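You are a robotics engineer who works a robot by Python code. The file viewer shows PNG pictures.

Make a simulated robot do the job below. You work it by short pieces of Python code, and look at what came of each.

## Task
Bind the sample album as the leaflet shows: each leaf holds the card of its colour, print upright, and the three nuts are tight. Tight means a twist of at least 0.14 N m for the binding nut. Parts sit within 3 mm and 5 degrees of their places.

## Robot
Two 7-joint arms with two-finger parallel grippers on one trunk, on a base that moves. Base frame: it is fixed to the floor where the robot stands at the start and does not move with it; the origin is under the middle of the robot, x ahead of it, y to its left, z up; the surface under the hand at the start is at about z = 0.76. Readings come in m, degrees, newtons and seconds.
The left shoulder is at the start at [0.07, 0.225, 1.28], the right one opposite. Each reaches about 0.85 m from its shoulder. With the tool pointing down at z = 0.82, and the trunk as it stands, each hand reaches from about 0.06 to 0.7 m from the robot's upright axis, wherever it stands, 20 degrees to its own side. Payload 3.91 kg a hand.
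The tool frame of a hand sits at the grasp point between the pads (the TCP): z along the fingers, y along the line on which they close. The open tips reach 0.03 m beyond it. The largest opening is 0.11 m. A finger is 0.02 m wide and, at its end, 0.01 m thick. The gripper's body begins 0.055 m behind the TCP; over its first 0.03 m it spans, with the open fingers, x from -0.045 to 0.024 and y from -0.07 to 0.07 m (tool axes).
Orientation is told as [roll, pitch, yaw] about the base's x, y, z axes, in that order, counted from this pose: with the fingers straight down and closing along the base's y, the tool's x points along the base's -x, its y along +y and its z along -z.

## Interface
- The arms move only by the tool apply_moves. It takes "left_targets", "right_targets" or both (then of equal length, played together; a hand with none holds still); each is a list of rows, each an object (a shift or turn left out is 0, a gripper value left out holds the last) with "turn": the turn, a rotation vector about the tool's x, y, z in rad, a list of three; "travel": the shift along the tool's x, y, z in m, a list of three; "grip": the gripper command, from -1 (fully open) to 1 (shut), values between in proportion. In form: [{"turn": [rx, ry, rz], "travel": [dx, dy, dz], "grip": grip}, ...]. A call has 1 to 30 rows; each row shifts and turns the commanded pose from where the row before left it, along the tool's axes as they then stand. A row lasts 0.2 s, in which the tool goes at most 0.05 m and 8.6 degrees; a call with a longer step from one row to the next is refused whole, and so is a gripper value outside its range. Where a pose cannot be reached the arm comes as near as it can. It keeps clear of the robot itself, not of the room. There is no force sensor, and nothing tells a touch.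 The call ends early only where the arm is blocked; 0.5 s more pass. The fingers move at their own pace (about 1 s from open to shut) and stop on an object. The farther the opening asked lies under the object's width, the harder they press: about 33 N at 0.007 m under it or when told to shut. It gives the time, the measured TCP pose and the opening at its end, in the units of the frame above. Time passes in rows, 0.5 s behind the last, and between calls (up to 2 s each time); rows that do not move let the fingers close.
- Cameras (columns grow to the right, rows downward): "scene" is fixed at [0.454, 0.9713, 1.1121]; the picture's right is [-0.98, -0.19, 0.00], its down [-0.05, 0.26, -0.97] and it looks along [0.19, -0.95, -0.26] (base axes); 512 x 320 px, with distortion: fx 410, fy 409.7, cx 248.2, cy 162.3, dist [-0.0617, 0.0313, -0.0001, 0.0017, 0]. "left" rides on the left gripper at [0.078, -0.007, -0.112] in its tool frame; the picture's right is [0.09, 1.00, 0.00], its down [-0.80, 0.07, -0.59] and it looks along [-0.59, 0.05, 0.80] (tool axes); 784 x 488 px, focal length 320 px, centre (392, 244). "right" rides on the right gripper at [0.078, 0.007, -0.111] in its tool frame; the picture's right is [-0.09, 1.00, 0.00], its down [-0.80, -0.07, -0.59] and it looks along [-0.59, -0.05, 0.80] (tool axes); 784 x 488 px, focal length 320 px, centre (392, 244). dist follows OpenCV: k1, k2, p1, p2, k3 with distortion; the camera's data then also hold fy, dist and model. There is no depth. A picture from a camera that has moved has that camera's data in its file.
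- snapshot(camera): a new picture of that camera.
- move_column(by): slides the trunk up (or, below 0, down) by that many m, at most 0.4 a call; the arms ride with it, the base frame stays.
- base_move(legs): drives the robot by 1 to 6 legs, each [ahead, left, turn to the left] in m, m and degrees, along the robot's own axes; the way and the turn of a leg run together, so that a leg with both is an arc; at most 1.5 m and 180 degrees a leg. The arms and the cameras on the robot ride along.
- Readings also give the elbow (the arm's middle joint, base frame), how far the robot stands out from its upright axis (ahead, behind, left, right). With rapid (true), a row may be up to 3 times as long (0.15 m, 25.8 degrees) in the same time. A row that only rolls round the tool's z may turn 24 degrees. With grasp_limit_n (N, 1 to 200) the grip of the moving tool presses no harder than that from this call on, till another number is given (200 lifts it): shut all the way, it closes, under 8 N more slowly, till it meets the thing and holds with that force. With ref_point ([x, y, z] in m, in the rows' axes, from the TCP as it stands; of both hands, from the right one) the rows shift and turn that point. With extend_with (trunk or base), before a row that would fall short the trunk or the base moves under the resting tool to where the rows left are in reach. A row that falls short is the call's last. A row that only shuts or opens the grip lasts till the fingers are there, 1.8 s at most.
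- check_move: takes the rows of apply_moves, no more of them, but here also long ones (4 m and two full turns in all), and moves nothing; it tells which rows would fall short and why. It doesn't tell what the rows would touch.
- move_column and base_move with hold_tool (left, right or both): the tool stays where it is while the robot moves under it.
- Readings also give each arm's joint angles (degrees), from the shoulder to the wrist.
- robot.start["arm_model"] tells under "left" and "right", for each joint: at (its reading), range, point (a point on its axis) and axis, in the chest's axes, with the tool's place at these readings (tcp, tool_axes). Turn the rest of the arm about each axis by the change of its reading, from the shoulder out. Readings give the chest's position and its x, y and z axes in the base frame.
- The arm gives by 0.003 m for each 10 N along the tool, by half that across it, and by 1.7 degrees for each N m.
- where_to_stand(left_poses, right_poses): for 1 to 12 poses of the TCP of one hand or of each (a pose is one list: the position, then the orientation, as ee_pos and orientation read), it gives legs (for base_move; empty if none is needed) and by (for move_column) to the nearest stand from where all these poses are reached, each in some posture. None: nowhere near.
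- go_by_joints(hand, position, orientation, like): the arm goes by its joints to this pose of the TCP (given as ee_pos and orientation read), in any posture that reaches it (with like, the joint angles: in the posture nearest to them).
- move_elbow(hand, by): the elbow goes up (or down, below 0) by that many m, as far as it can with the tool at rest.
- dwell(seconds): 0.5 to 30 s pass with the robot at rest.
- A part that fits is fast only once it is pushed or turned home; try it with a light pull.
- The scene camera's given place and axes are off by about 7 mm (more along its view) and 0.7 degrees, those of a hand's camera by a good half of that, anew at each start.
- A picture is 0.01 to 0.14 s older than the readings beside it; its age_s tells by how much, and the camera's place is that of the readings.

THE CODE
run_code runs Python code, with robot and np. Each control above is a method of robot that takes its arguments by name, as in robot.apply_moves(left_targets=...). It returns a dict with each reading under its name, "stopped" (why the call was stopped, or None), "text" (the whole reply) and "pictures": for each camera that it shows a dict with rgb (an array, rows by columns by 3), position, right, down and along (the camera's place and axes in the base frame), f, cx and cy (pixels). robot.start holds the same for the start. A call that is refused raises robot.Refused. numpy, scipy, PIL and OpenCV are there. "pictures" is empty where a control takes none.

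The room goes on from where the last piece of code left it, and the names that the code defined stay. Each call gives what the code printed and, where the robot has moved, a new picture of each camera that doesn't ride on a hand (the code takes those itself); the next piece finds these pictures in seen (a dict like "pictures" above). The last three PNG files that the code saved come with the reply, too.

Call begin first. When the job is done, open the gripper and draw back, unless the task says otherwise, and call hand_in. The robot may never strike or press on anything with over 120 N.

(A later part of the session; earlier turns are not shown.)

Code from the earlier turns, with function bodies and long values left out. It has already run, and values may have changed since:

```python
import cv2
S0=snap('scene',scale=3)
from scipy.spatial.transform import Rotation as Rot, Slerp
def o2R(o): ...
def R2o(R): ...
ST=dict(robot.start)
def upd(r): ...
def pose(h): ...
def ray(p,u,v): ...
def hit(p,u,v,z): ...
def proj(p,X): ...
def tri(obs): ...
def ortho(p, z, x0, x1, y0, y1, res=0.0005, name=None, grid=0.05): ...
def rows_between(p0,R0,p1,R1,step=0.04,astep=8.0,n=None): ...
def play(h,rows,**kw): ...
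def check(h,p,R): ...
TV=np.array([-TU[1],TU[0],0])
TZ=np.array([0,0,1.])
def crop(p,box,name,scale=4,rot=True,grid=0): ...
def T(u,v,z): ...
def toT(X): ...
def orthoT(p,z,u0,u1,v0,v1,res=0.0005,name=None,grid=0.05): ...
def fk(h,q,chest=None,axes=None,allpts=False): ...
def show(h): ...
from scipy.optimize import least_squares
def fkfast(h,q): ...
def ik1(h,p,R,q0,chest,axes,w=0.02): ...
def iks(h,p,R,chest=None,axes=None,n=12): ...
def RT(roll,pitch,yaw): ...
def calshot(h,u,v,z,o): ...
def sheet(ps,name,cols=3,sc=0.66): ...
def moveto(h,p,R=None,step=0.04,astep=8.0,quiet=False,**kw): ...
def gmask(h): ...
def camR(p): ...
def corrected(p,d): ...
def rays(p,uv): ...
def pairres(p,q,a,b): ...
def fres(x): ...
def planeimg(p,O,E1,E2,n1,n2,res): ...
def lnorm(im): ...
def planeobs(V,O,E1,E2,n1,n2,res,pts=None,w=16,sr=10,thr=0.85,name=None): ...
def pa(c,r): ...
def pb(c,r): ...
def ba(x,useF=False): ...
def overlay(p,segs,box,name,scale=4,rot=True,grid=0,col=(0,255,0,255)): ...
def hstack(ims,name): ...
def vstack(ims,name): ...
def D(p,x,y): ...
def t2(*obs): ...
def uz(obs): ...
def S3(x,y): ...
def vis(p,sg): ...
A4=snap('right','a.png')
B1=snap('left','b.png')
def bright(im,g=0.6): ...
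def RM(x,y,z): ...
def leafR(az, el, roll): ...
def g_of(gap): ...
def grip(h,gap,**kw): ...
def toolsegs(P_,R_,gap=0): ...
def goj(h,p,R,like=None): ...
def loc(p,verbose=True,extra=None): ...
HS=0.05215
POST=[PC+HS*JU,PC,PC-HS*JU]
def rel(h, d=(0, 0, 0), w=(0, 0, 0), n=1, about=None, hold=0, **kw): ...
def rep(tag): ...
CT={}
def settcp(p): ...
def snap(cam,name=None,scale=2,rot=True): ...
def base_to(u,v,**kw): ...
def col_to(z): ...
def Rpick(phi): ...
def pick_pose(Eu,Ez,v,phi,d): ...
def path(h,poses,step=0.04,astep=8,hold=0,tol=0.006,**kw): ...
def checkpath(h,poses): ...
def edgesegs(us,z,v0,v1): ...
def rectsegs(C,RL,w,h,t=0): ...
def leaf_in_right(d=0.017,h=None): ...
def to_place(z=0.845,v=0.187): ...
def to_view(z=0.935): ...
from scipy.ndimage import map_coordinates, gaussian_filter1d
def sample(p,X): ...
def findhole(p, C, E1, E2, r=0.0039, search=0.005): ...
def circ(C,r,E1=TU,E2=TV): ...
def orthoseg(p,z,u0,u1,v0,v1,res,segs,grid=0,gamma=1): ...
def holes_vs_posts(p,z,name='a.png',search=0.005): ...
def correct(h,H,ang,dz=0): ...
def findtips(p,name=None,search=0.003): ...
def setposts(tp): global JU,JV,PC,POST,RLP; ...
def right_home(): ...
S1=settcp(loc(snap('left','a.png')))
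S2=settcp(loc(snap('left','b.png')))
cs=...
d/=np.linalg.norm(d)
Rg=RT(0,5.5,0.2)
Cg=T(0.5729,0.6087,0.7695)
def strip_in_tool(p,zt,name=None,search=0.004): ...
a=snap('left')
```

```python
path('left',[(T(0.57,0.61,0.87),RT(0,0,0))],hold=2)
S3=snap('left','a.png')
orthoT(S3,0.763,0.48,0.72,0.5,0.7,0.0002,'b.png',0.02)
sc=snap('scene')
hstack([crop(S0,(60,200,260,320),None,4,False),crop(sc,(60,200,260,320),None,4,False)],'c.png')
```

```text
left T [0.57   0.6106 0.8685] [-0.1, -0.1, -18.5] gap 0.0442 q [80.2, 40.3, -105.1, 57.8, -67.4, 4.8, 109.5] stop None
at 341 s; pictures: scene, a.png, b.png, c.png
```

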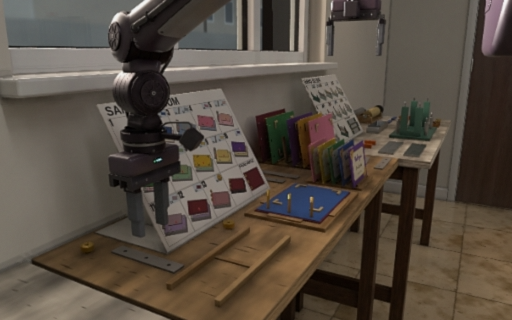

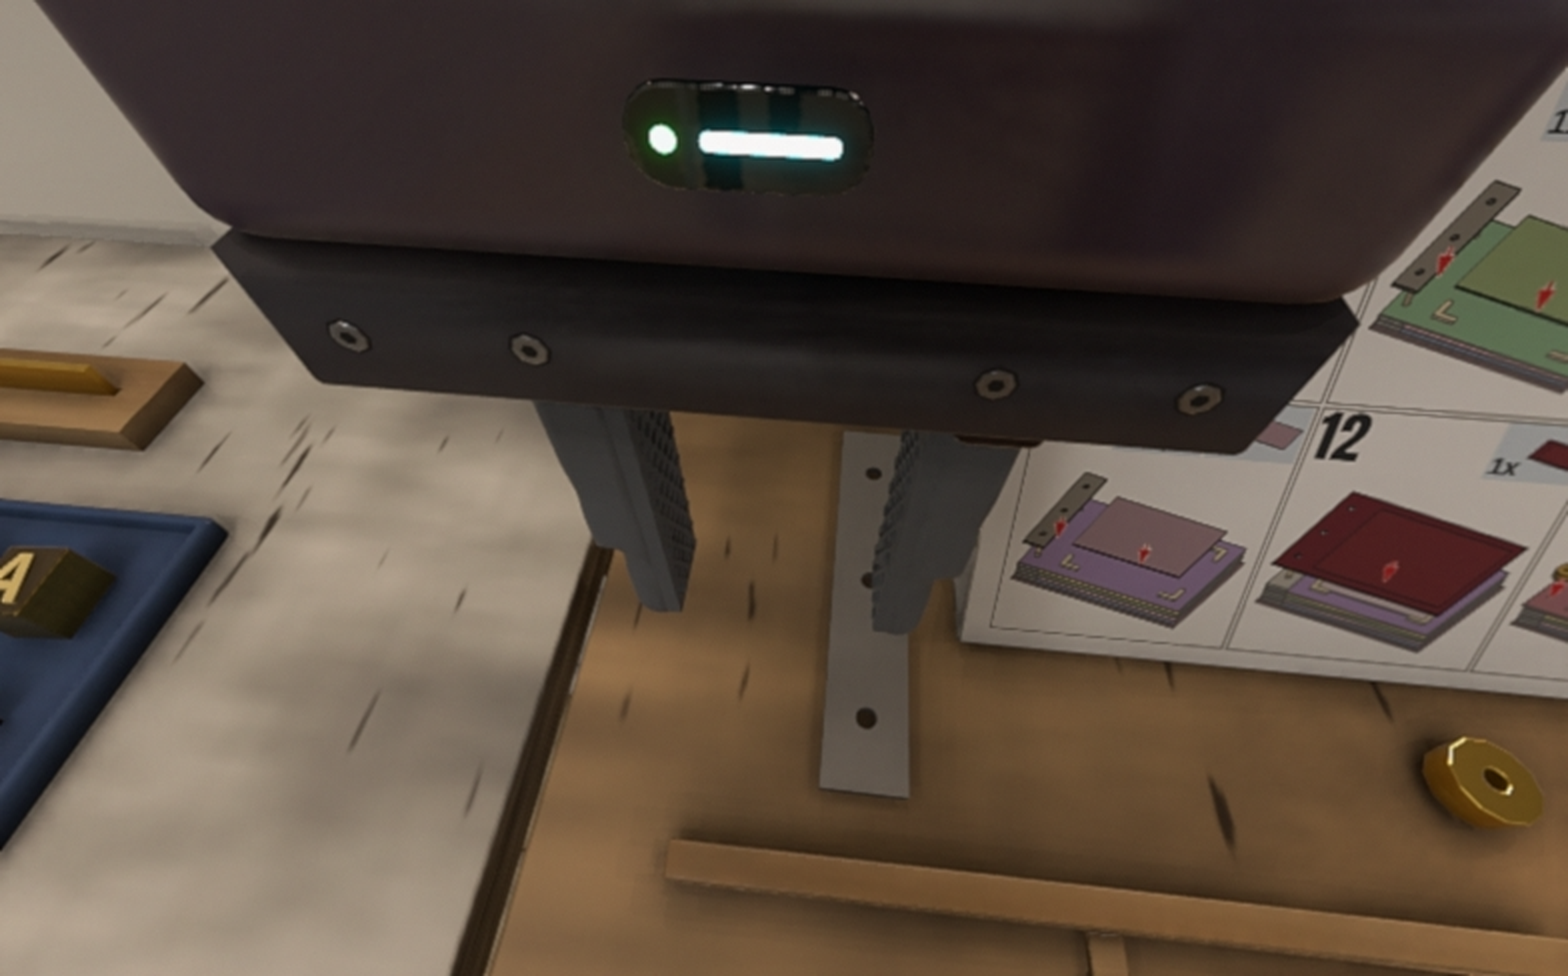

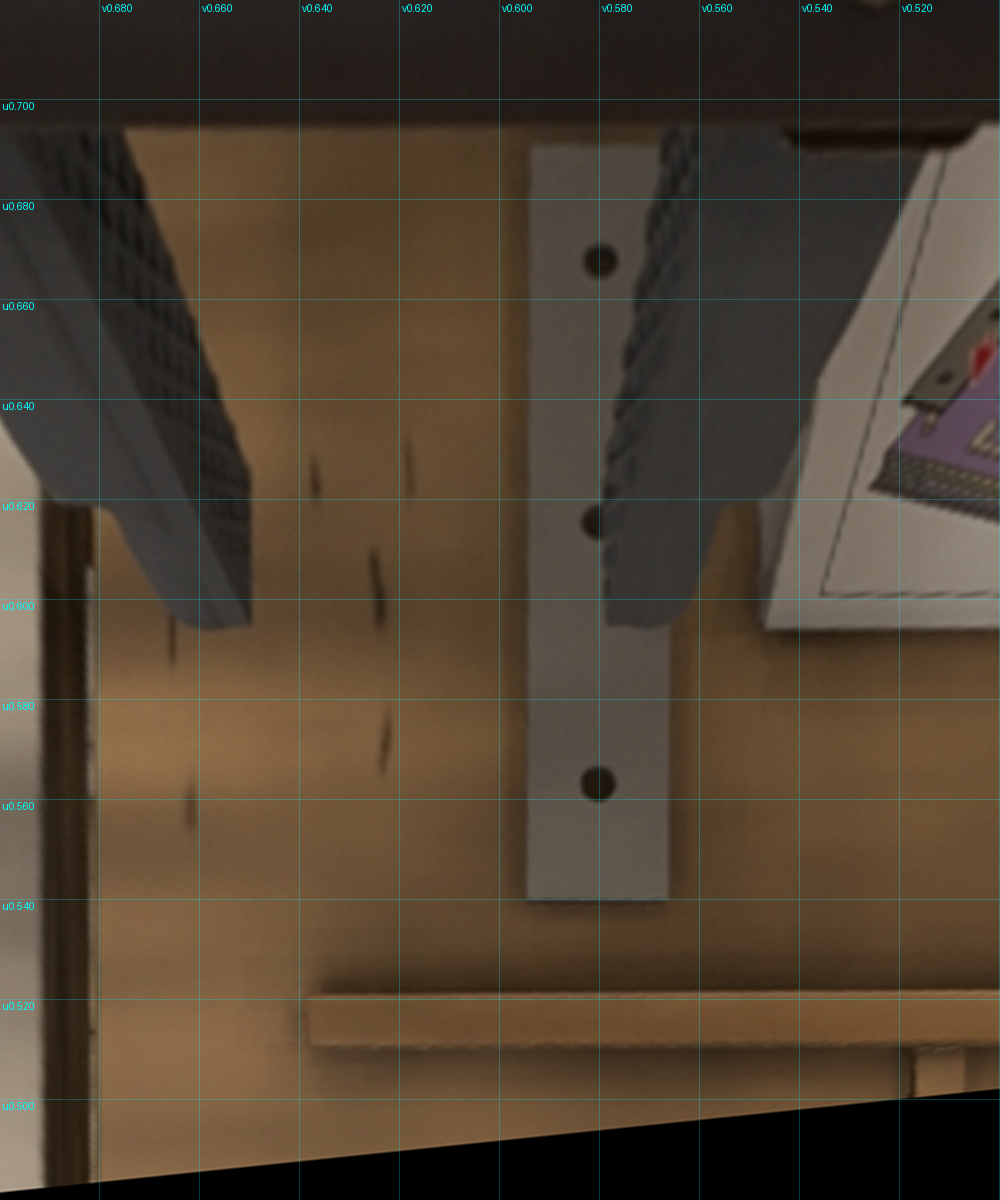

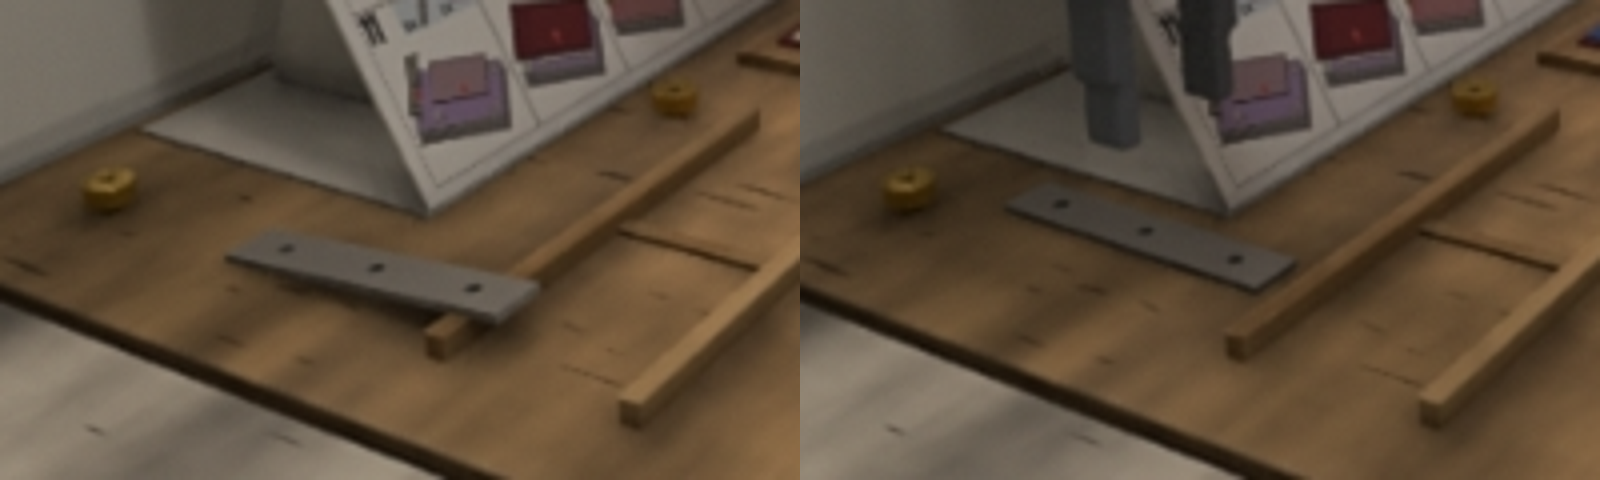

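```python
ZT=0.759
def strip_in_tool(p,zt,xs=(HS,0),name=None,search=0.004):
    P_,R_=p['tcp']; H=[findhole(p,P_+R_@np.array([x,0,zt]),R_[:,0],R_[:,1],r=0.0037,search=search) for x in xs]
    Ht=np.array([R_.T@(h[0]-P_) for h in H]); c=CT[p['hand']][0]; k=HS/np.linalg.norm(Ht[0]-Ht[1]); H2=c+(Ht-c)*k
    print('holes in tool mm',np.round(Ht*1000,2).tolist(),'z by spacing',round(H2[0,2]*1000,1),'r',[round(float(h[1]),2) for h in H])
    if name: overlay(p,[circ(h[0],0.0037,R_[:,0],R_[:,1]) for h in H]+toolsegs(P_,R_,ST[p['hand']+'_finger_gap']),(272,0,512,280),name,3)
    return Ht,H2
base_to(0.04,0.30)
Rg=RT(0,0,-0.2)
path('left',[(T(0.589,0.58,0.87),Rg,0.038),(T(0.589,0.58,0.808),Rg)],hold=2,step=0.02)
a=snap('left'); print(toT(a['tcp'][0])); Ht,H2=strip_in_tool(a,a['tcp'][0][2]-0.763,(0.026,-0.026),'a.png')
```

```text
base [0.042 0.303] -18.4 None
left T [0.5885 0.578  0.8084] [-0.2, 0.0, -18.5] gap 0.0382 q [72.7, 35.8, -104.4, 62.5, -61.5, -1.4, 118.1] stop None
[0.58813619 0.57805717 0.80804274]
holes in tool mm [[24.11, 3.12, 45.04], [-28.6, 3.02, 45.04]] z by spacing 43.4 r [3.5, 3.46]
at 345 s; pictures: scene, a.png
```

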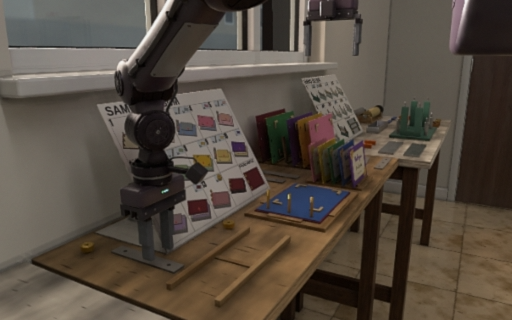

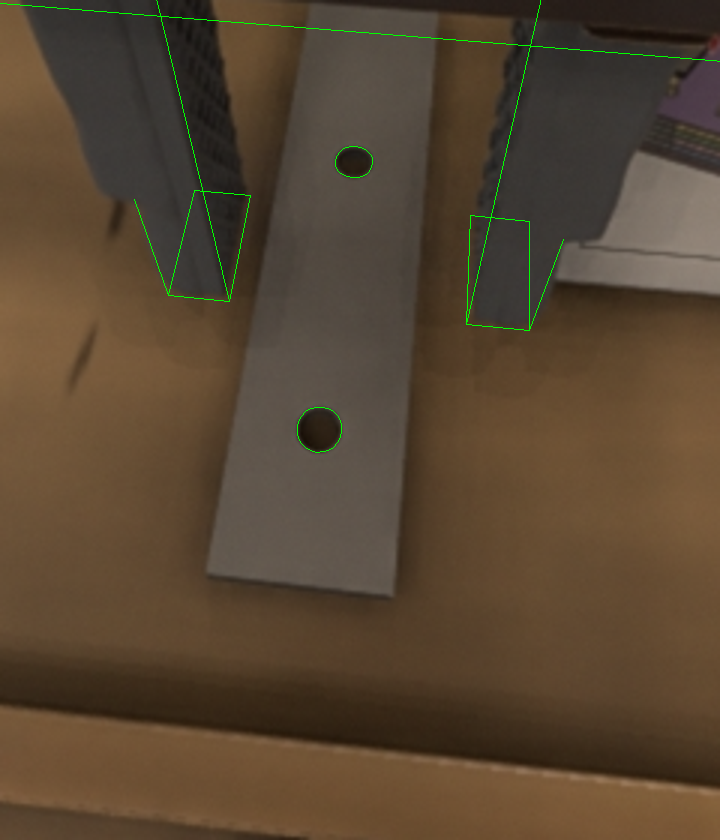

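```python
rel('left',T(0.001,0.003,0),hold=1); rel('left',T(0,0,-0.0182),n=4,hold=2); show('left')
a=snap('left'); Ht,H2=strip_in_tool(a,0.0265,(0.025,-0.027))
grip('left',0)
rel('left',T(-0.005,0.003,0.03),n=4); rel('left',T(-0.05,0.0,0.06),n=4,hold=2); show('left')
a=snap('left'); Ht,H2=strip_in_tool(a,0.0265,(0.025,-0.027),'a.png')
```

```text
left T [0.5905 0.5806 0.7896] [-0.2, 0.0, -18.5] gap 0.0382 q [70.7, 34.1, -104.7, 58.6, -59.7, -0.8, 116.4] stop None
holes in tool mm [[25.73, -0.44, 26.5], [-26.68, -0.61, 26.5]] z by spacing 25.8 r [3.53, 3.46]
left gap 0.0271
left T [0.5345 0.5836 0.8811] [-0.2, 0.0, -18.4] gap 0.027 q [78.6, 50.7, -100.9, 87.8, -69.8, -6.3, 126.7] stop None
holes in tool mm [[25.46, 0.02, 26.5], [-26.93, -0.25, 26.5]] z by spacing 25.9 r [3.69, 3.56]
at 351 s; pictures: scene, a.png
```

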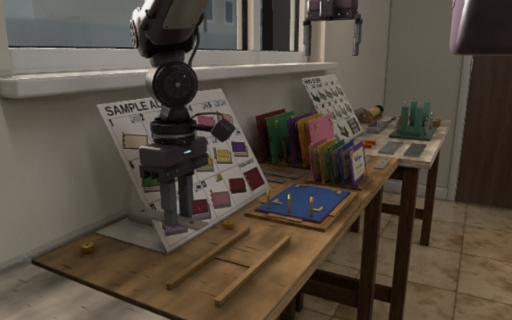

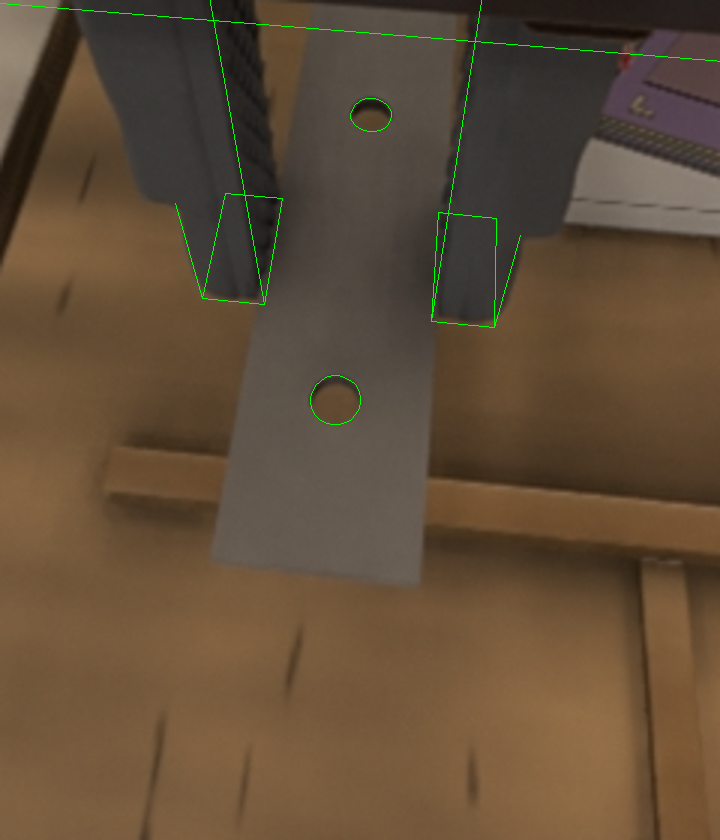

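```python
def bodymask(h):
    m=np.full((488,784),255,np.uint8)
    pl=[(20,0),(1568,0),(1568,90),(1400,290),(1395,350),(1300,475),(300,400),(200,240)] if h=='left' else [(70,0),(1460,0),(1310,250),(1270,400),(330,445),(265,300)]
    a=np.array(pl,float); cv2.fillPoly(m,[np.c_[783.5-a[:,0]/2,487.5-a[:,1]/2].astype(np.int32)],0); return m
MASK={h:bodymask(h) for h in('left','right')}
SH=np.array([[0.0256,0,0.028],[-0.0266,-0.0002,0.028]]); SP=[2,1]
def strip_target(SH,SP,z):
    # tool pose that puts the strip holes SH over posts SP, strip mid-plane at height z
    dt=SH[1]-SH[0]; dw=POST[SP[1]]-POST[SP[0]]; R0=RT(0,0,0); d0=R0@dt
    yaw=np.arctan2(np.cross(d0,dw)[2],d0[:2]@dw[:2]); R_=Rot.from_rotvec(TZ*yaw).as_matrix()@R0
    M=(POST[SP[0]]+POST[SP[1]])/2; M=np.r_[M[:2],z]; return M-R_@SH.mean(0),R_
path('left',[(T(0.48,0.50,0.90),RT(0,0,0))])
base_to(0.0,0.14)
path('left',[strip_target(SH,SP,0.87),strip_target(SH,SP,0.84)],hold=3)
a=settcp(loc(snap('left','b.png',1.5)))
def poserr(p,tg):
    d=tg[0]-p['tcp'][0]; w=Rot.from_matrix(tg[1]@p['tcp'][1].T).as_rotvec(); print('pose err mm',np.round(toT(d)*1000,2),'deg',np.round(np.degrees(toT(w)),2)); return d,w
d,w=poserr(a,strip_target(SH,SP,0.826))
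```

```text
left T [0.4787 0.5    0.8994] [0.4, 0.0, -18.4] gap 0.027 q [79.3, 46.9, -100.1, 103.5, -74.3, -11.7, 145.8] stop None
base [0.001 0.142] -18.6 None
left T [0.4467 0.2848 0.8688] [0.0, -0.2, -17.9] gap 0.027 q [75.0, 36.5, -99.8, 96.2, -72.2, -14.2, 149.1] stop None
loc: few points 0
pose err mm [  0.14  -1.39 -14.04] deg [ 0.01  0.06 -0.1 ]
at 355 s; pictures: scene, b.png
```

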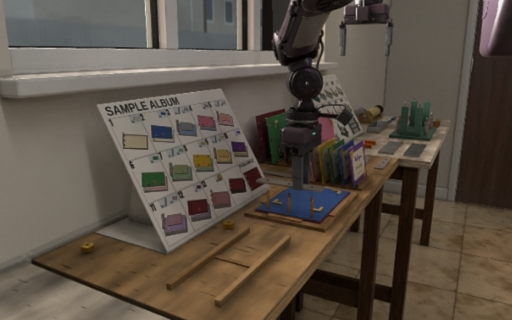

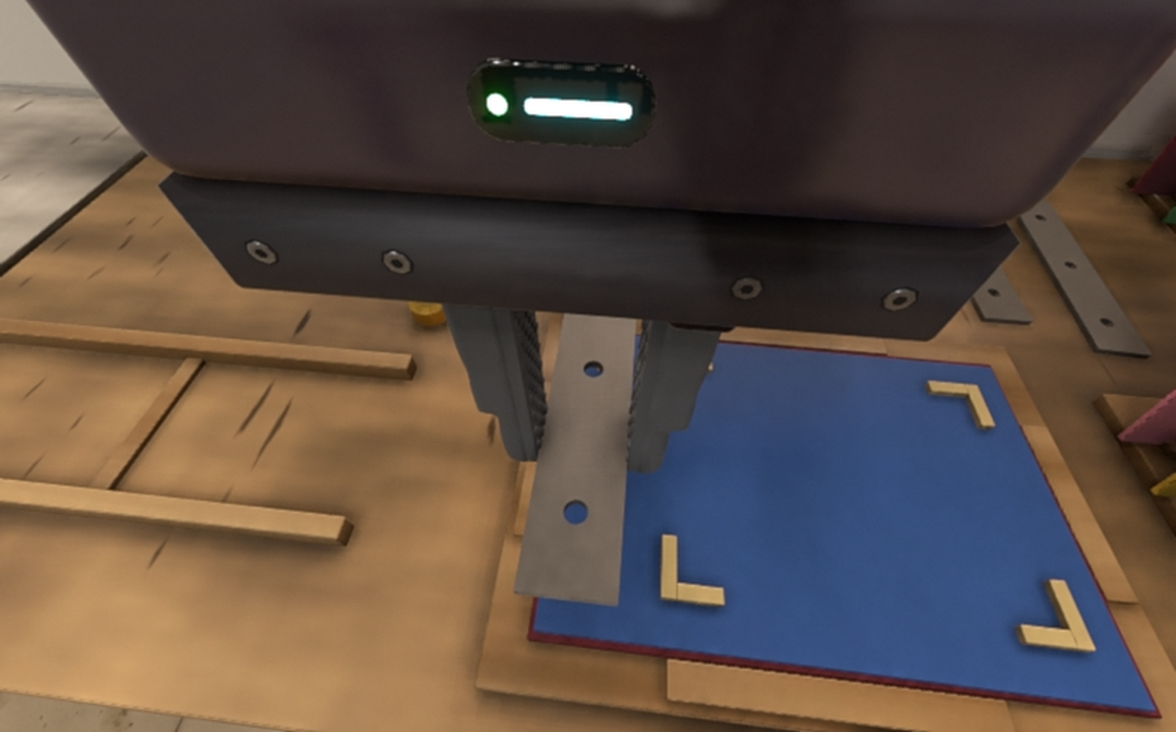

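```python
def servo(h,tg,n=None,cam=None):
    p=snap(h); d,w=poserr(p,tg)
    rel(h,d,w if np.linalg.norm(w)>np.radians(0.15) else (0,0,0),n=n or max(2,int(np.linalg.norm(d)/0.006)+1),hold=3)
    p=snap(h); poserr(p,tg); return p
def stripview(p,SH,name='a.png'):
    P_,R_=p['tcp']; ims=[]
    for s_,k in zip(SH,SP):
        X=P_+R_@(s_-[0,0,0.002]); t=toT(X)
        ims.append(orthoseg(p,X[2],t[0]-0.01,t[0]+0.01,t[1]-0.01,t[1]+0.01,0.00005,[(circ(X,0.0036),(0,255,0,255)),(circ(POST[k],0.002),(255,0,0,255))],gamma=0.7))
    return hstack(ims,name)
a=servo('left',strip_target(SH,SP,0.8245)); stripview(a,SH)
```

```text
pose err mm [  0.14  -1.39 -15.54] deg [ 0.01  0.06 -0.1 ]
pose err mm [-0.15  0.35  1.55] deg [-0.03  0.14 -0.06]
at 356 s; pictures: scene, a.png
```

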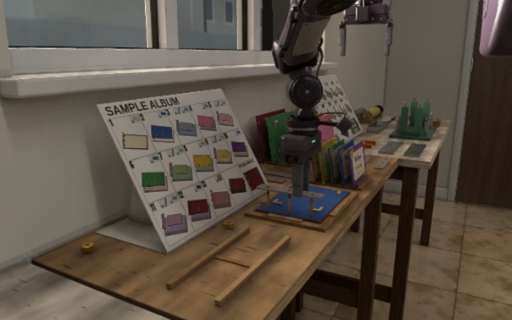

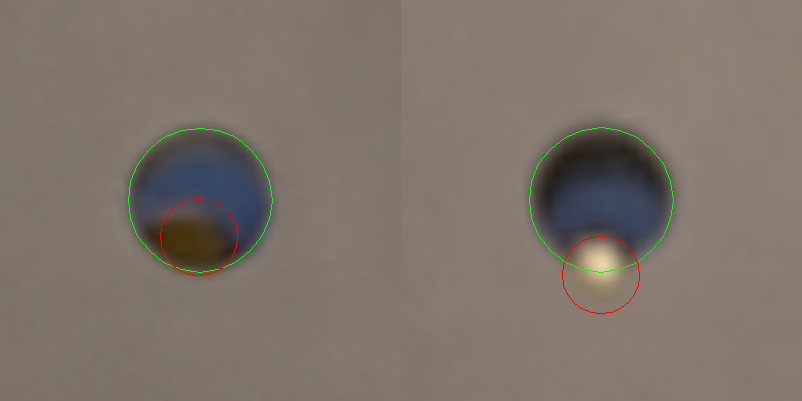

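```python
rel('left',T(-0.0002,0.0006,-0.009),n=4,hold=2)
a=snap('left'); poserr(a,strip_target(SH,SP,0.815)); i1=stripview(a,SH,None)
vstack([i1,crop(a,(272,0,512,280),None,3)],'a.png')
```

```text
pose err mm [ 0.22 -0.1  -0.08] deg [0.04 0.12 0.01]
at 358 s; pictures: scene, a.png
```

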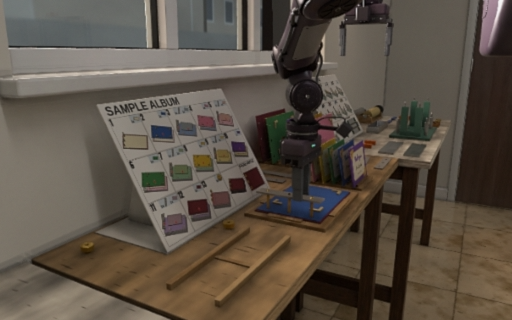

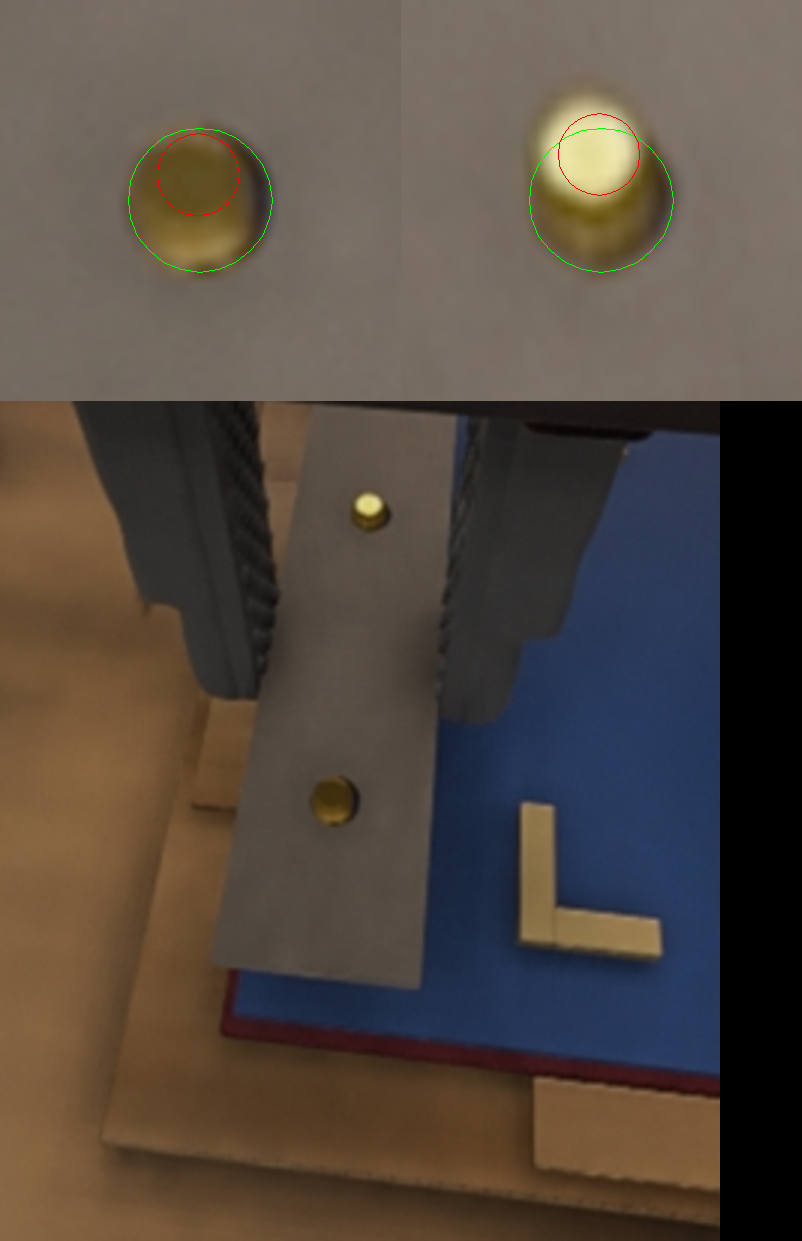

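```python
rel('left',T(0,0.0004,-0.0375),n=8,hold=2)
a=snap('left'); poserr(a,strip_target(SH,SP,0.7772)); i1=crop(a,(272,0,512,280),None,2)
grip('left',0.036)
rel('left',T(0,0,0.07),n=4,hold=1)
a=snap('left'); hstack([i1,crop(a,(200,0,512,280),None,2)],'a.png')
```

```text
pose err mm [-0.43 -0.9   0.93] deg [ 0.02  0.1  -0.04]
left gap 0.036
at 362 s; pictures: scene, a.png
```

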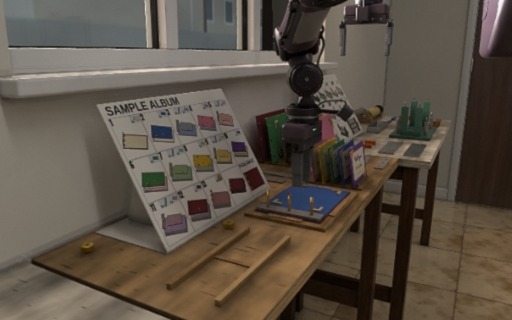

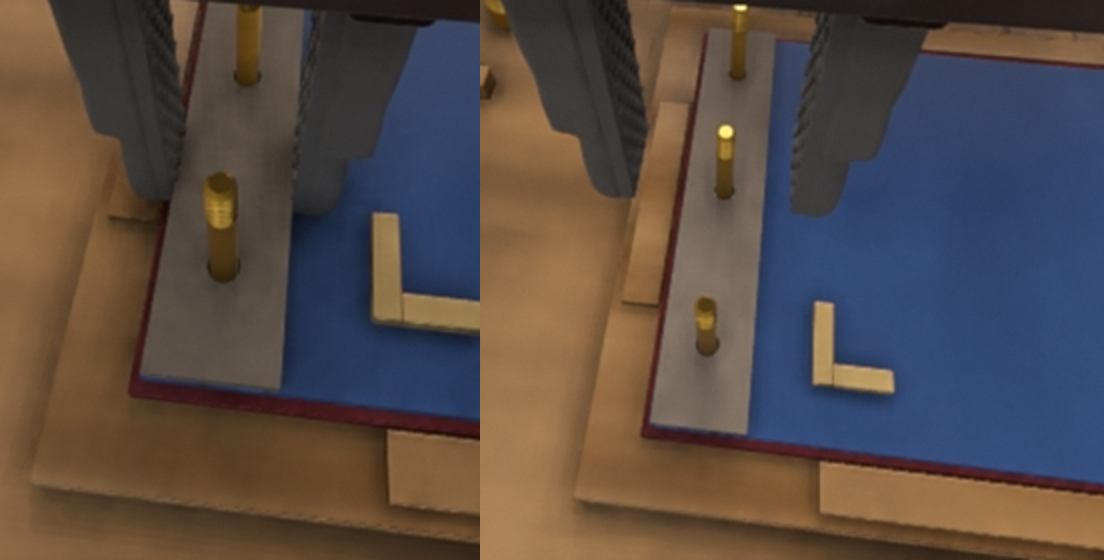

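```python
CW,CHH,CTK=0.143,0.102,0.0035
CARD_U=dict(purple=0.4210,blue=0.4491,green=0.4772,yellow=0.5053,pink=0.5334); CARD_V=-0.048; CARD_Z=0.870; CA=0.040
GR2=np.array([[-1,0,0],[0,0,-1],[0,-1,0.]])  # right tool, yaw 270: x=-a,y=-n,z=-b
def card_pose(u,d,v=CARD_V-CA):
    R_=Rot.from_rotvec(TV*np.radians(11)).as_matrix()@RT(0,0,270); return T(u,v,CARD_Z)-(0.03-d)*R_[:,2],R_
def card_hover(col):
    P_,R_=card_pose(CARD_U[col],-0.012)
    path('right',[(T(0.45,-0.09,1.03),RT(0,0,180),0.014),(T(0.46,-0.09,0.99),RT(0,0,270)),(P_,R_)],hold=2)
    a=snap('right')
    overlay(a,edgesegs([CARD_U[col]],CARD_Z,-0.1197,0.0234)+toolsegs(*a['tcp'],0.014),(242,0,542,300),'a.png',3); return a
path('left',[(T(0.44,0.33,1.0),RT(0,0,0)),(T(0.44,0.33,1.02),RT(0,0,-90),0.11),(T(0.44,0.30,1.05),RT(0,0,-180))])
a=card_hover('blue')
```

```text
left T [0.442  0.301  1.0503] [0.0, -0.3, 161.5] gap 0.1098 q [124.8, 35.5, -127.6, 114.7, -64.3, 18.9, -15.8] stop None
right T [ 0.4574 -0.0878  0.9131] [-11.0, 0.3, -108.4] gap 0.014 q [98.7, 38.3, -125.0, 93.4, -66.2, 13.9, -126.8] stop None
at 374 s; pictures: scene, a.png
```

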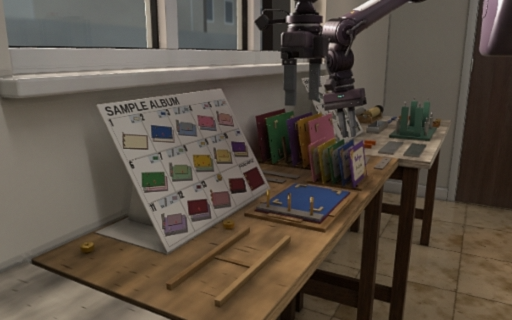

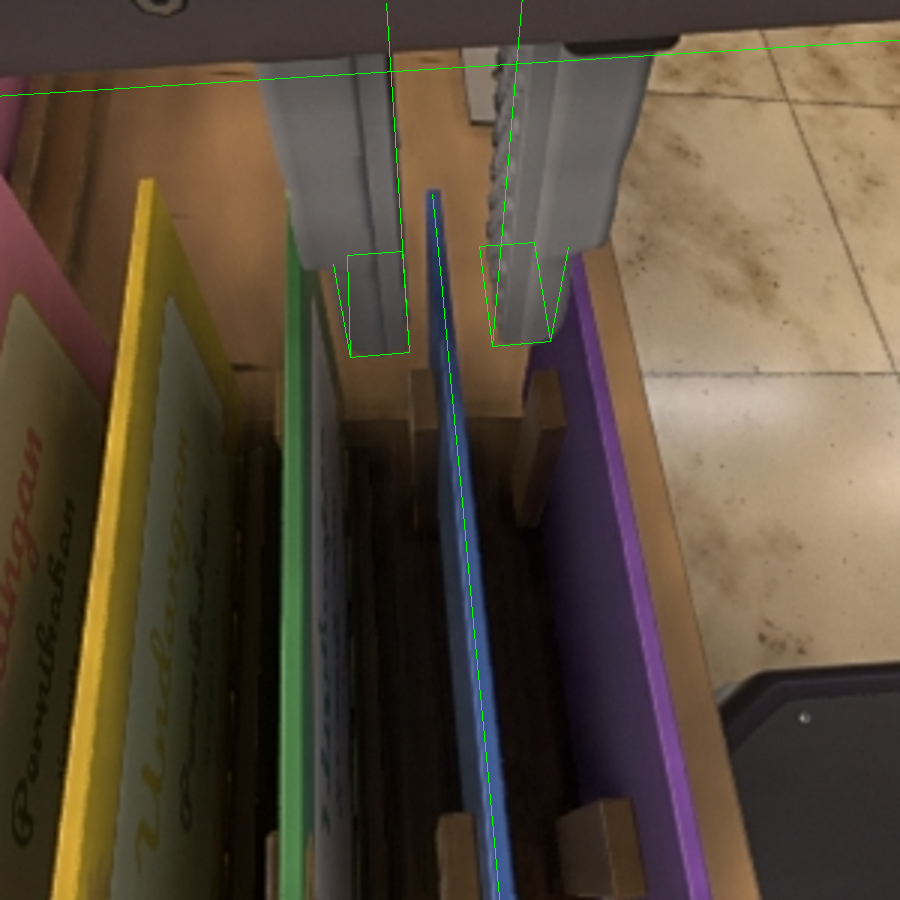

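```python
def tmove(h,d,n=1,hold=0):
    return play(h,[{'travel':[float(x)/n for x in d]}]*n+[{'travel':[0,0,0]}]*hold)
RCH=leafR(90,0,0); CCH=T(0.44,0.15,0.97)
def card_take():
    rel('right',T(-0.001,0,0)); tmove('right',(0,0,0.027),n=4,hold=1); show('right')
    grip('right',0)
    tmove('right',(0,0,-0.008),n=2); P_,R_=pose('right')
    path('right',[(P_-R_[:,2]*0.125,R_)],step=0.02)
    path('right',[(T(0.44,-0.04,1.03),RT(0,0,270))],step=0.03)
    path('right',[(T(0.40,0.03,1.0),RCH@GR2),(CCH+RCH@np.array([CA,CHH/2+0.015,0]),RCH@GR2)],step=0.03,astep=6,hold=1)
card_take()
GLC=np.array([[-1,0,0],[0,1,0],[0,0,-1.]])  # left tool in card frame: x=-a,y=b,z=-n
def card_in_right(d=0.015):
    P_,R_=pose('right'); RL=R_@GR2.T; return P_+R_[:,2]*(0.03-d+CHH/2)-RL[:,0]*CA,RL
C,RL=card_in_right(); print(toT(C))
path('left',[(C+RL[:,2]*0.085,RL@GLC)],hold=2)
a=snap('left'); overlay(a,rectsegs(C,RL,CW,CHH,CTK/2)+toolsegs(*a['tcp'],0.11),(142,0,642,300),'a.png',3)
```

```text
right T [ 0.4503 -0.0857  0.8856] [-11.0, 0.3, -108.4] gap 0.014 q [95.2, 37.4, -125.7, 91.8, -63.5, 11.9, -126.9] stop None
right gap 0.0019
right T [ 0.4761 -0.0836  1.017 ] [-11.0, 0.1, -108.3] gap 0.0019 q [113.1, 37.5, -125.3, 95.1, -74.4, 25.0, -127.3] stop None
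right T [ 0.4413 -0.0413  1.0297] [-0.2, 0.0, -108.4] gap 0.0019 q [115.6, 42.1, -120.2, 113.6, -71.2, 12.2, -111.5] stop None
right T [0.3991 0.0832 0.9693] [-90.1, 0.2, 161.6] gap 0.0019 q [46.6, 58.7, -91.6, 100.7, 1.3, 48.3, -44.3] stop None
[0.43916965 0.14913853 0.96955482]
left T [0.4388 0.1491 1.0537] [0.0, 0.3, 161.7] gap 0.1098 q [118.1, 11.5, -115.9, 102.5, -64.6, 22.2, 0.0] stop None
at 387 s; pictures: scene, a.png
```

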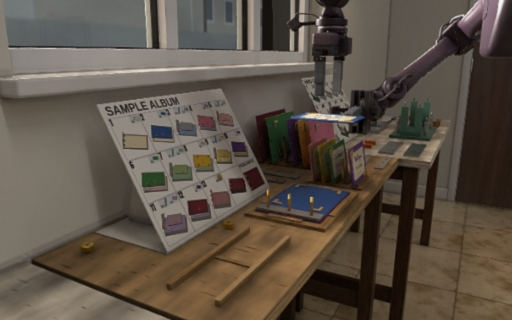

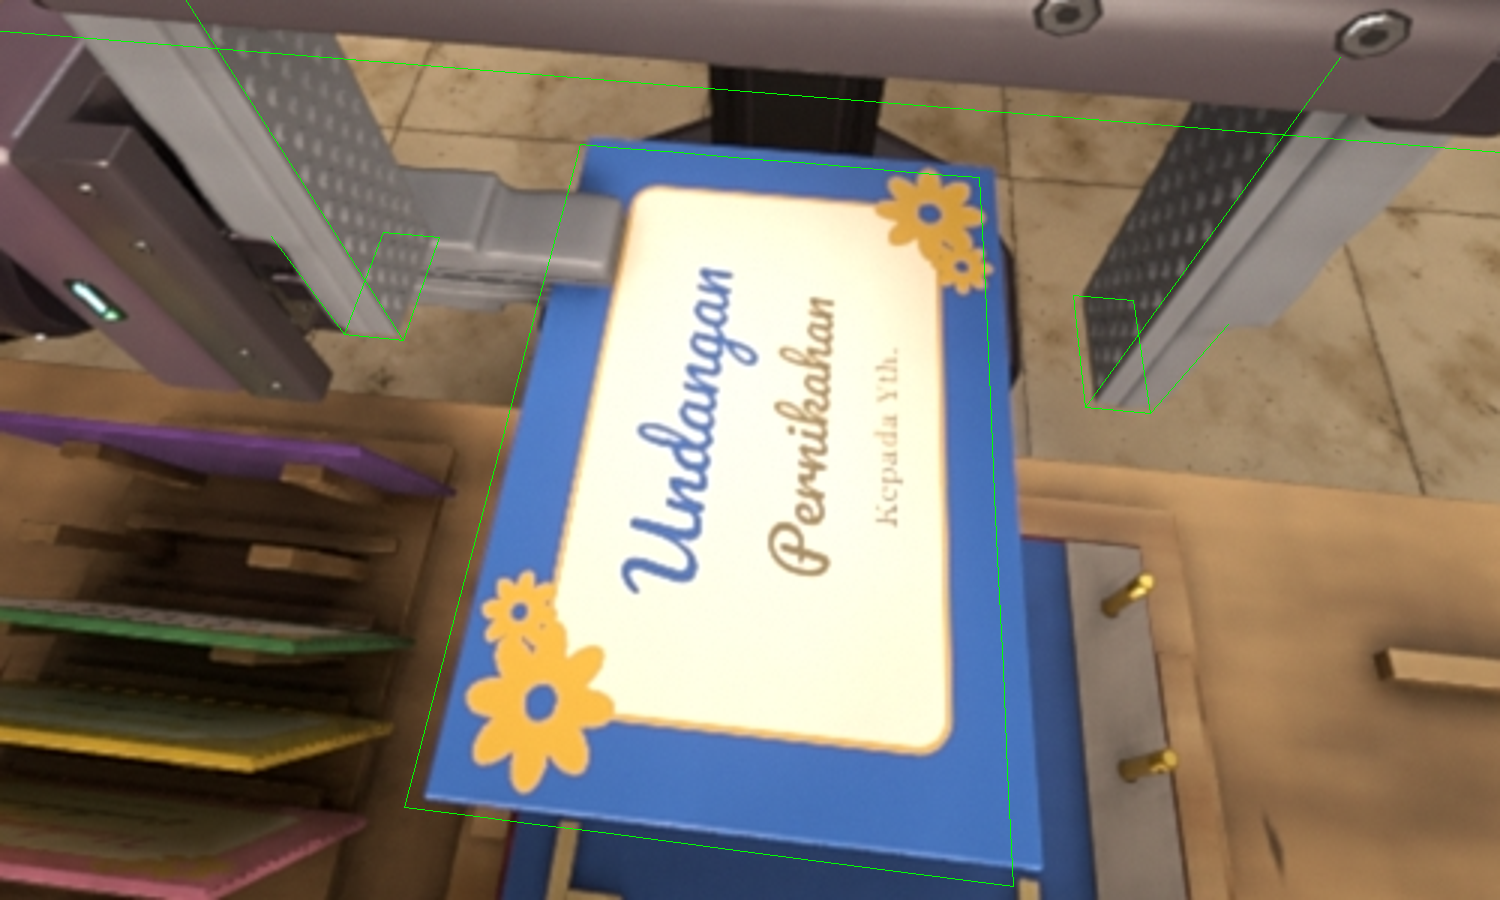

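```python
def fitrect(p,C,RL,w,h,searches=(0.006,0.002,0.0012),free_dims=False,sz=0.001,stilt=0.7,verbose=True,sides=(0,1,2,3),n=40):
    C0,R0_=C.copy(),RL.copy(); x=np.zeros(8)
    def model(x): return C0+R0_@x[:3],R0_@Rot.from_rotvec(x[3:6]).as_matrix(),w+x[6],h+x[7]
    s_=np.linspace(-0.47,0.47,n); o=np.ones(n)
    SD=[(s_,0.5*o,(0,1)),(s_,-0.5*o,(0,-1)),(0.5*o,s_,(1,0)),(-0.5*o,s_,(-1,0))]
    ab=np.concatenate([np.c_[SD[i][0],SD[i][1]] for i in sides]); nn=np.concatenate([np.tile(SD[i][2],(n,1)) for i in sides]).astype(float)
    for sr in searches:
        Cc,Rc,ww,hh=model(x); X=Cc+(ab*[ww,hh])@Rc[:,:2].T; N=nn@Rc[:,:2].T
        ts=np.arange(-sr-0.001,sr+0.001,0.0001); pr=np.sqrt(sample(p,X[:,None]+ts[None,:,None]*N[:,None]))
        g=np.linalg.norm(gaussian_filter1d(pr,3,axis=1,order=1),axis=-1); g[:,:8]=0; g[:,-8:]=0
        k=g.argmax(1); Xe=X+ts[k][:,None]*N; uv=proj(p,Xe)
        ok=(uv[:,0]>2)&(uv[:,0]<781)&(uv[:,1]>2)&(uv[:,1]<485)&(g.max(1)>0.04)&(k>8)&(k<len(ts)-9)
        ok[ok]&=MASK[p['hand']][uv[ok,1].astype(int),uv[ok,0].astype(int)]>0
        dd=Xe[ok]-p['position']; ab_=ab[ok]; n_=nn[ok]
        def f(x):
            Cc,Rc,ww,hh=model(x); t=((Cc-p['position'])@Rc[:,2])/(dd@Rc[:,2]); Y=(p['position']+dd*t[:,None]-Cc)@Rc[:,:2]
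            r=((Y-ab_*[ww,hh])*n_).sum(1)/(0.0002 if sr<0.003 else 0.0005); r=r/np.sqrt(1+r*r/4)
            return np.r_[r,x[2]/sz,x[3:5]/np.radians(stilt),x[:2]/0.005,x[5]/0.05,x[6:]/(0.003 if free_dims else 1e-6)]
        if sr==searches[0]:
            Y=((Xe[ok]-X[ok])*N[ok]).sum(1)
            for ax in(0,1):
                m=n_[:,ax]!=0
                if m.sum()>3: x[ax]+=np.median(Y[m]*n_[m,ax])
        s=least_squares(f,x,x_scale=0.001); x=s.x
    inl=abs(s.fun[:ok.sum()])<1.5
    if verbose: print('rect d mm',np.round(x[:3]*1000,2),'deg',np.round(np.degrees(x[3:6]),2),'dims',np.round([w+x[6],h+x[7]],4),'inl',int(inl.sum()),'/',len(ab))
    return model(x)
Cf,Rf,w_,h_=fitrect(a,C+RL[:,2]*CTK/2,RL,CW,CHH,free_dims=True)
overlay(a,rectsegs(Cf,Rf,w_,h_),(242,0,542,300),'a.png',3)
P_,R_=a['tcp']; print(R_.T@(Cf-P_))
```

```text
rect d mm [ 2.9  -3.36  0.53] deg [0.31 0.73 0.51] dims [0.145  0.1037] inl 129 / 160
[-0.00334885 -0.00415074  0.08155222]
at 387 s; pictures: a.png
```

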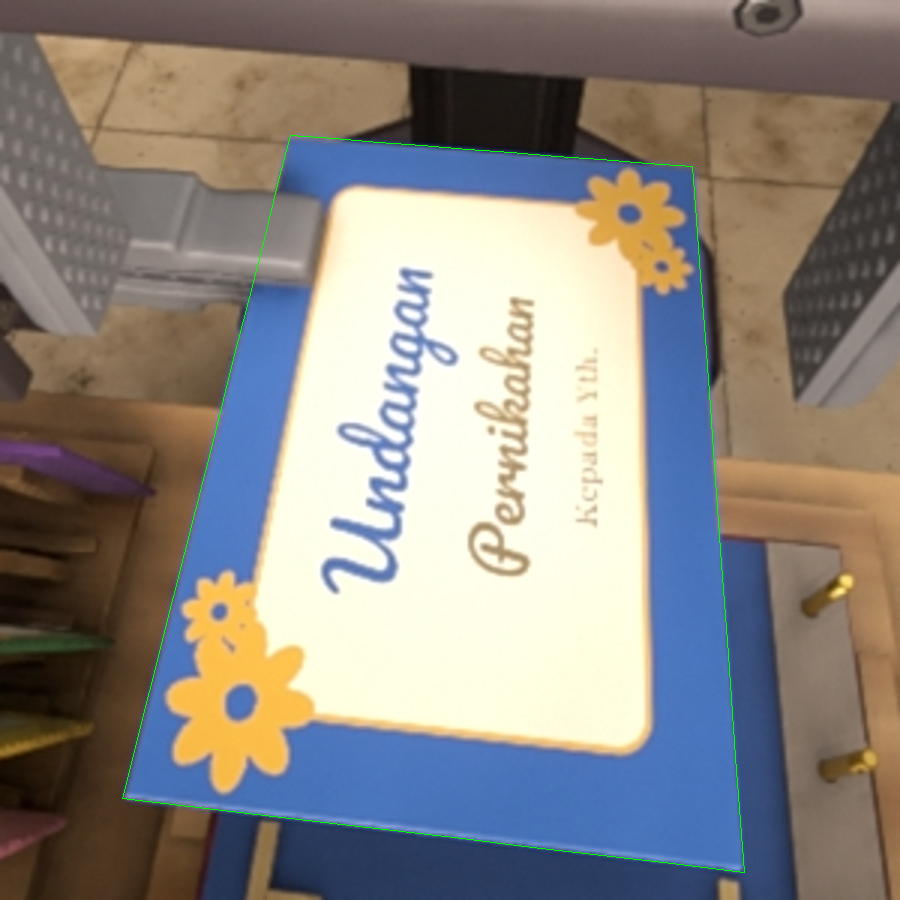

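```python
CW,CHH,CTK=0.1445,0.1033,0.003
def card_align(a,Cf,Rf,zt):
    tg=(Cf+Rf[:,2]*zt,Rf@GLC); d,w=poserr(a,tg)
    rel('left',d,w if np.linalg.norm(w)>np.radians(0.2) else (0,0,0),n=max(2,int(np.linalg.norm(d)/0.008)+1),hold=3)
    a=snap('left'); P_,R_=a['tcp']
    Cf,Rf,_,_=fitrect(a,P_+R_[:,2]*zt,R_@GLC.T,CW,CHH,searches=(0.003,0.0015,0.001),sz=0.0015); print('card in tool',np.round(R_.T@(Cf-P_)*1000,2))
    return a,Cf,Rf
a,Cf,Rf=card_align(a,Cf,Rf,0.038)
i1=overlay(a,rectsegs(Cf,Rf,CW,CHH)+toolsegs(*a['tcp'],0.11),(192,0,592,300),None,2)
P_,R_=a['tcp']
if abs((Cf-P_)@R_[:,1])<0.0018:
    a,Cf,Rf=card_align(a,Cf,Rf,0.0255)
    hstack([i1,overlay(a,rectsegs(Cf,Rf,CW,CHH)+toolsegs(*a['tcp'],0.11),(192,0,592,300),None,2)],'a.png')
    b=snap('right'); overlay(b,toolsegs(*pose('left'),0.11),(242,0,542,300),'b.png',3)
```

```text
pose err mm [ -3.59   4.05 -43.58] deg [-0.04 -0.67  0.41]
rect d mm [ 0.04  1.16 -0.97] deg [-0.11 -0.01 -0.1 ] dims [0.1445 0.1033] inl 103 / 160
card in tool [-0.04  1.16 38.97]
pose err mm [  0.17  -1.28 -13.46] deg [ 0.12  0.01 -0.09]
rect d mm [-0.98  0.4   0.01] deg [-0.04  0.04 -0.07] dims [0.1445 0.1033] inl 96 / 160
card in tool [ 0.98  0.4  25.49]
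at 390 s; pictures: scene, a.png, b.png
```

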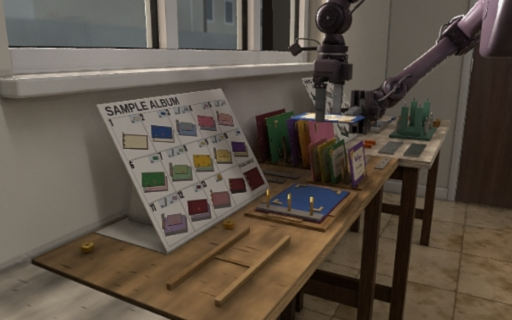

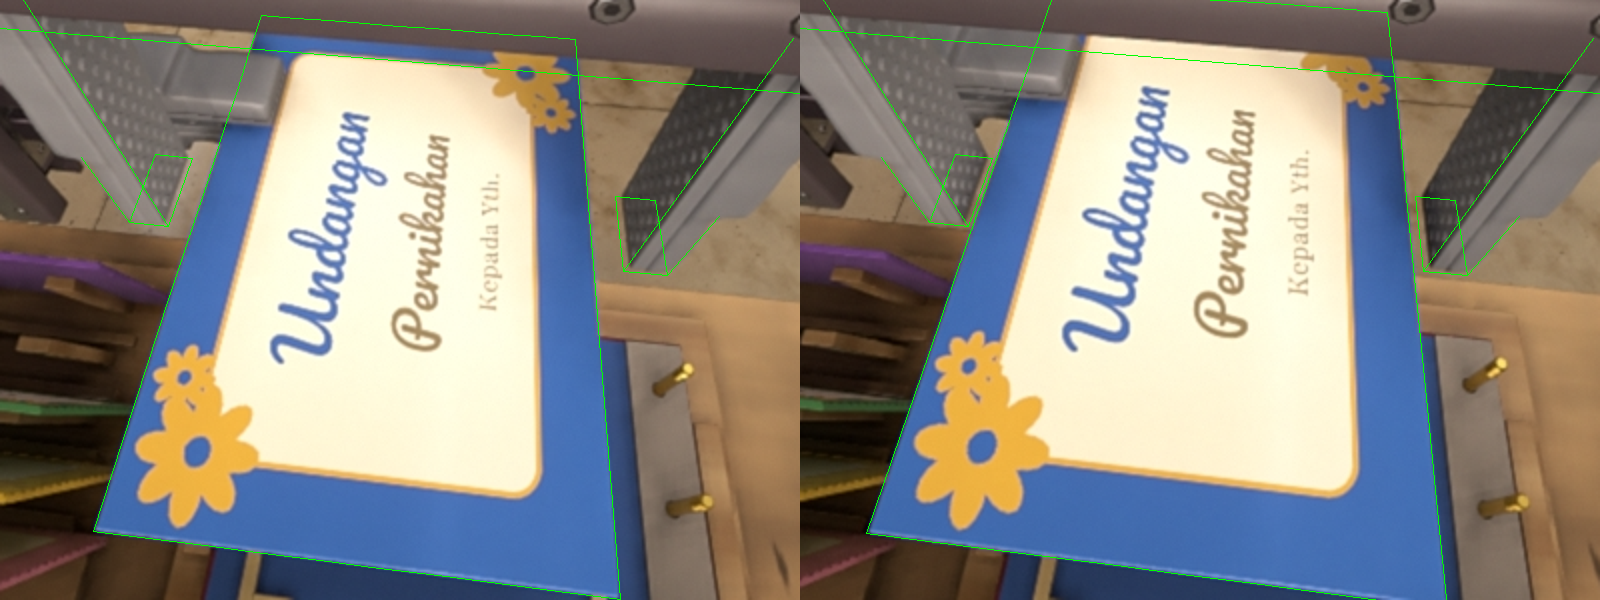

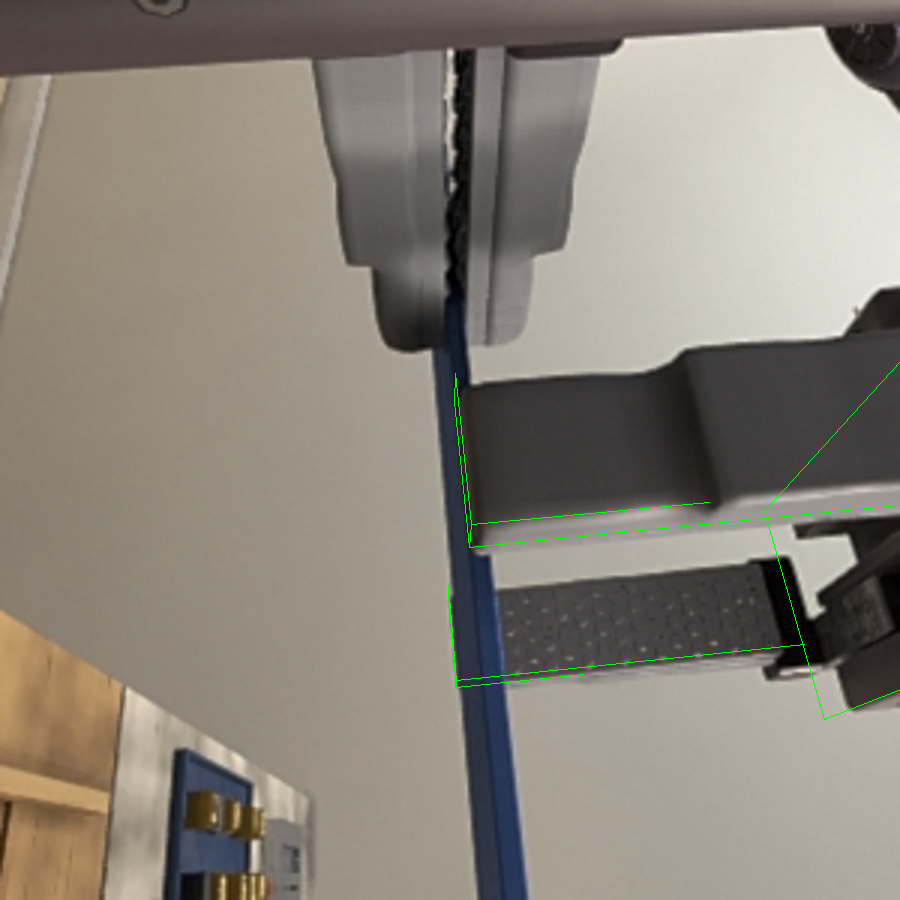

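```python
rel('left',T(0,0,-0.001),n=1,hold=1)
grip('left',0,grasp_limit_n=15)
upd(robot.dwell(seconds=0.5)); print(ST['left_finger_gap'])
assert ST['left_finger_gap']>0.095
grip('right',0.02)
tmove('right',(0,0,-0.06),n=4)
a=snap('left'); P_,R_=a['tcp']
Cf,Rf,_,_=fitrect(a,P_+R_[:,2]*0.0248,R_@GLC.T,CW,CHH,searches=(0.003,0.0015,0.001),sz=0.0015); CIT=(R_.T@(Cf-P_),R_.T@Rf); print('card in tool',np.round(CIT[0]*1000,2),ST['left_finger_gap'])
overlay(a,rectsegs(Cf,Rf,CW,CHH),(192,0,592,300),'a.png',2)
```

```text
left gap 0.1032
0.1032
right gap 0.0199
rect d mm [-0.19 -0.17  0.58] deg [-0.04 -0.28  0.01] dims [0.1445 0.1033] inl 102 / 160
card in tool [ 0.19 -0.17 24.22] 0.1032
at 395 s; pictures: scene, a.png
```

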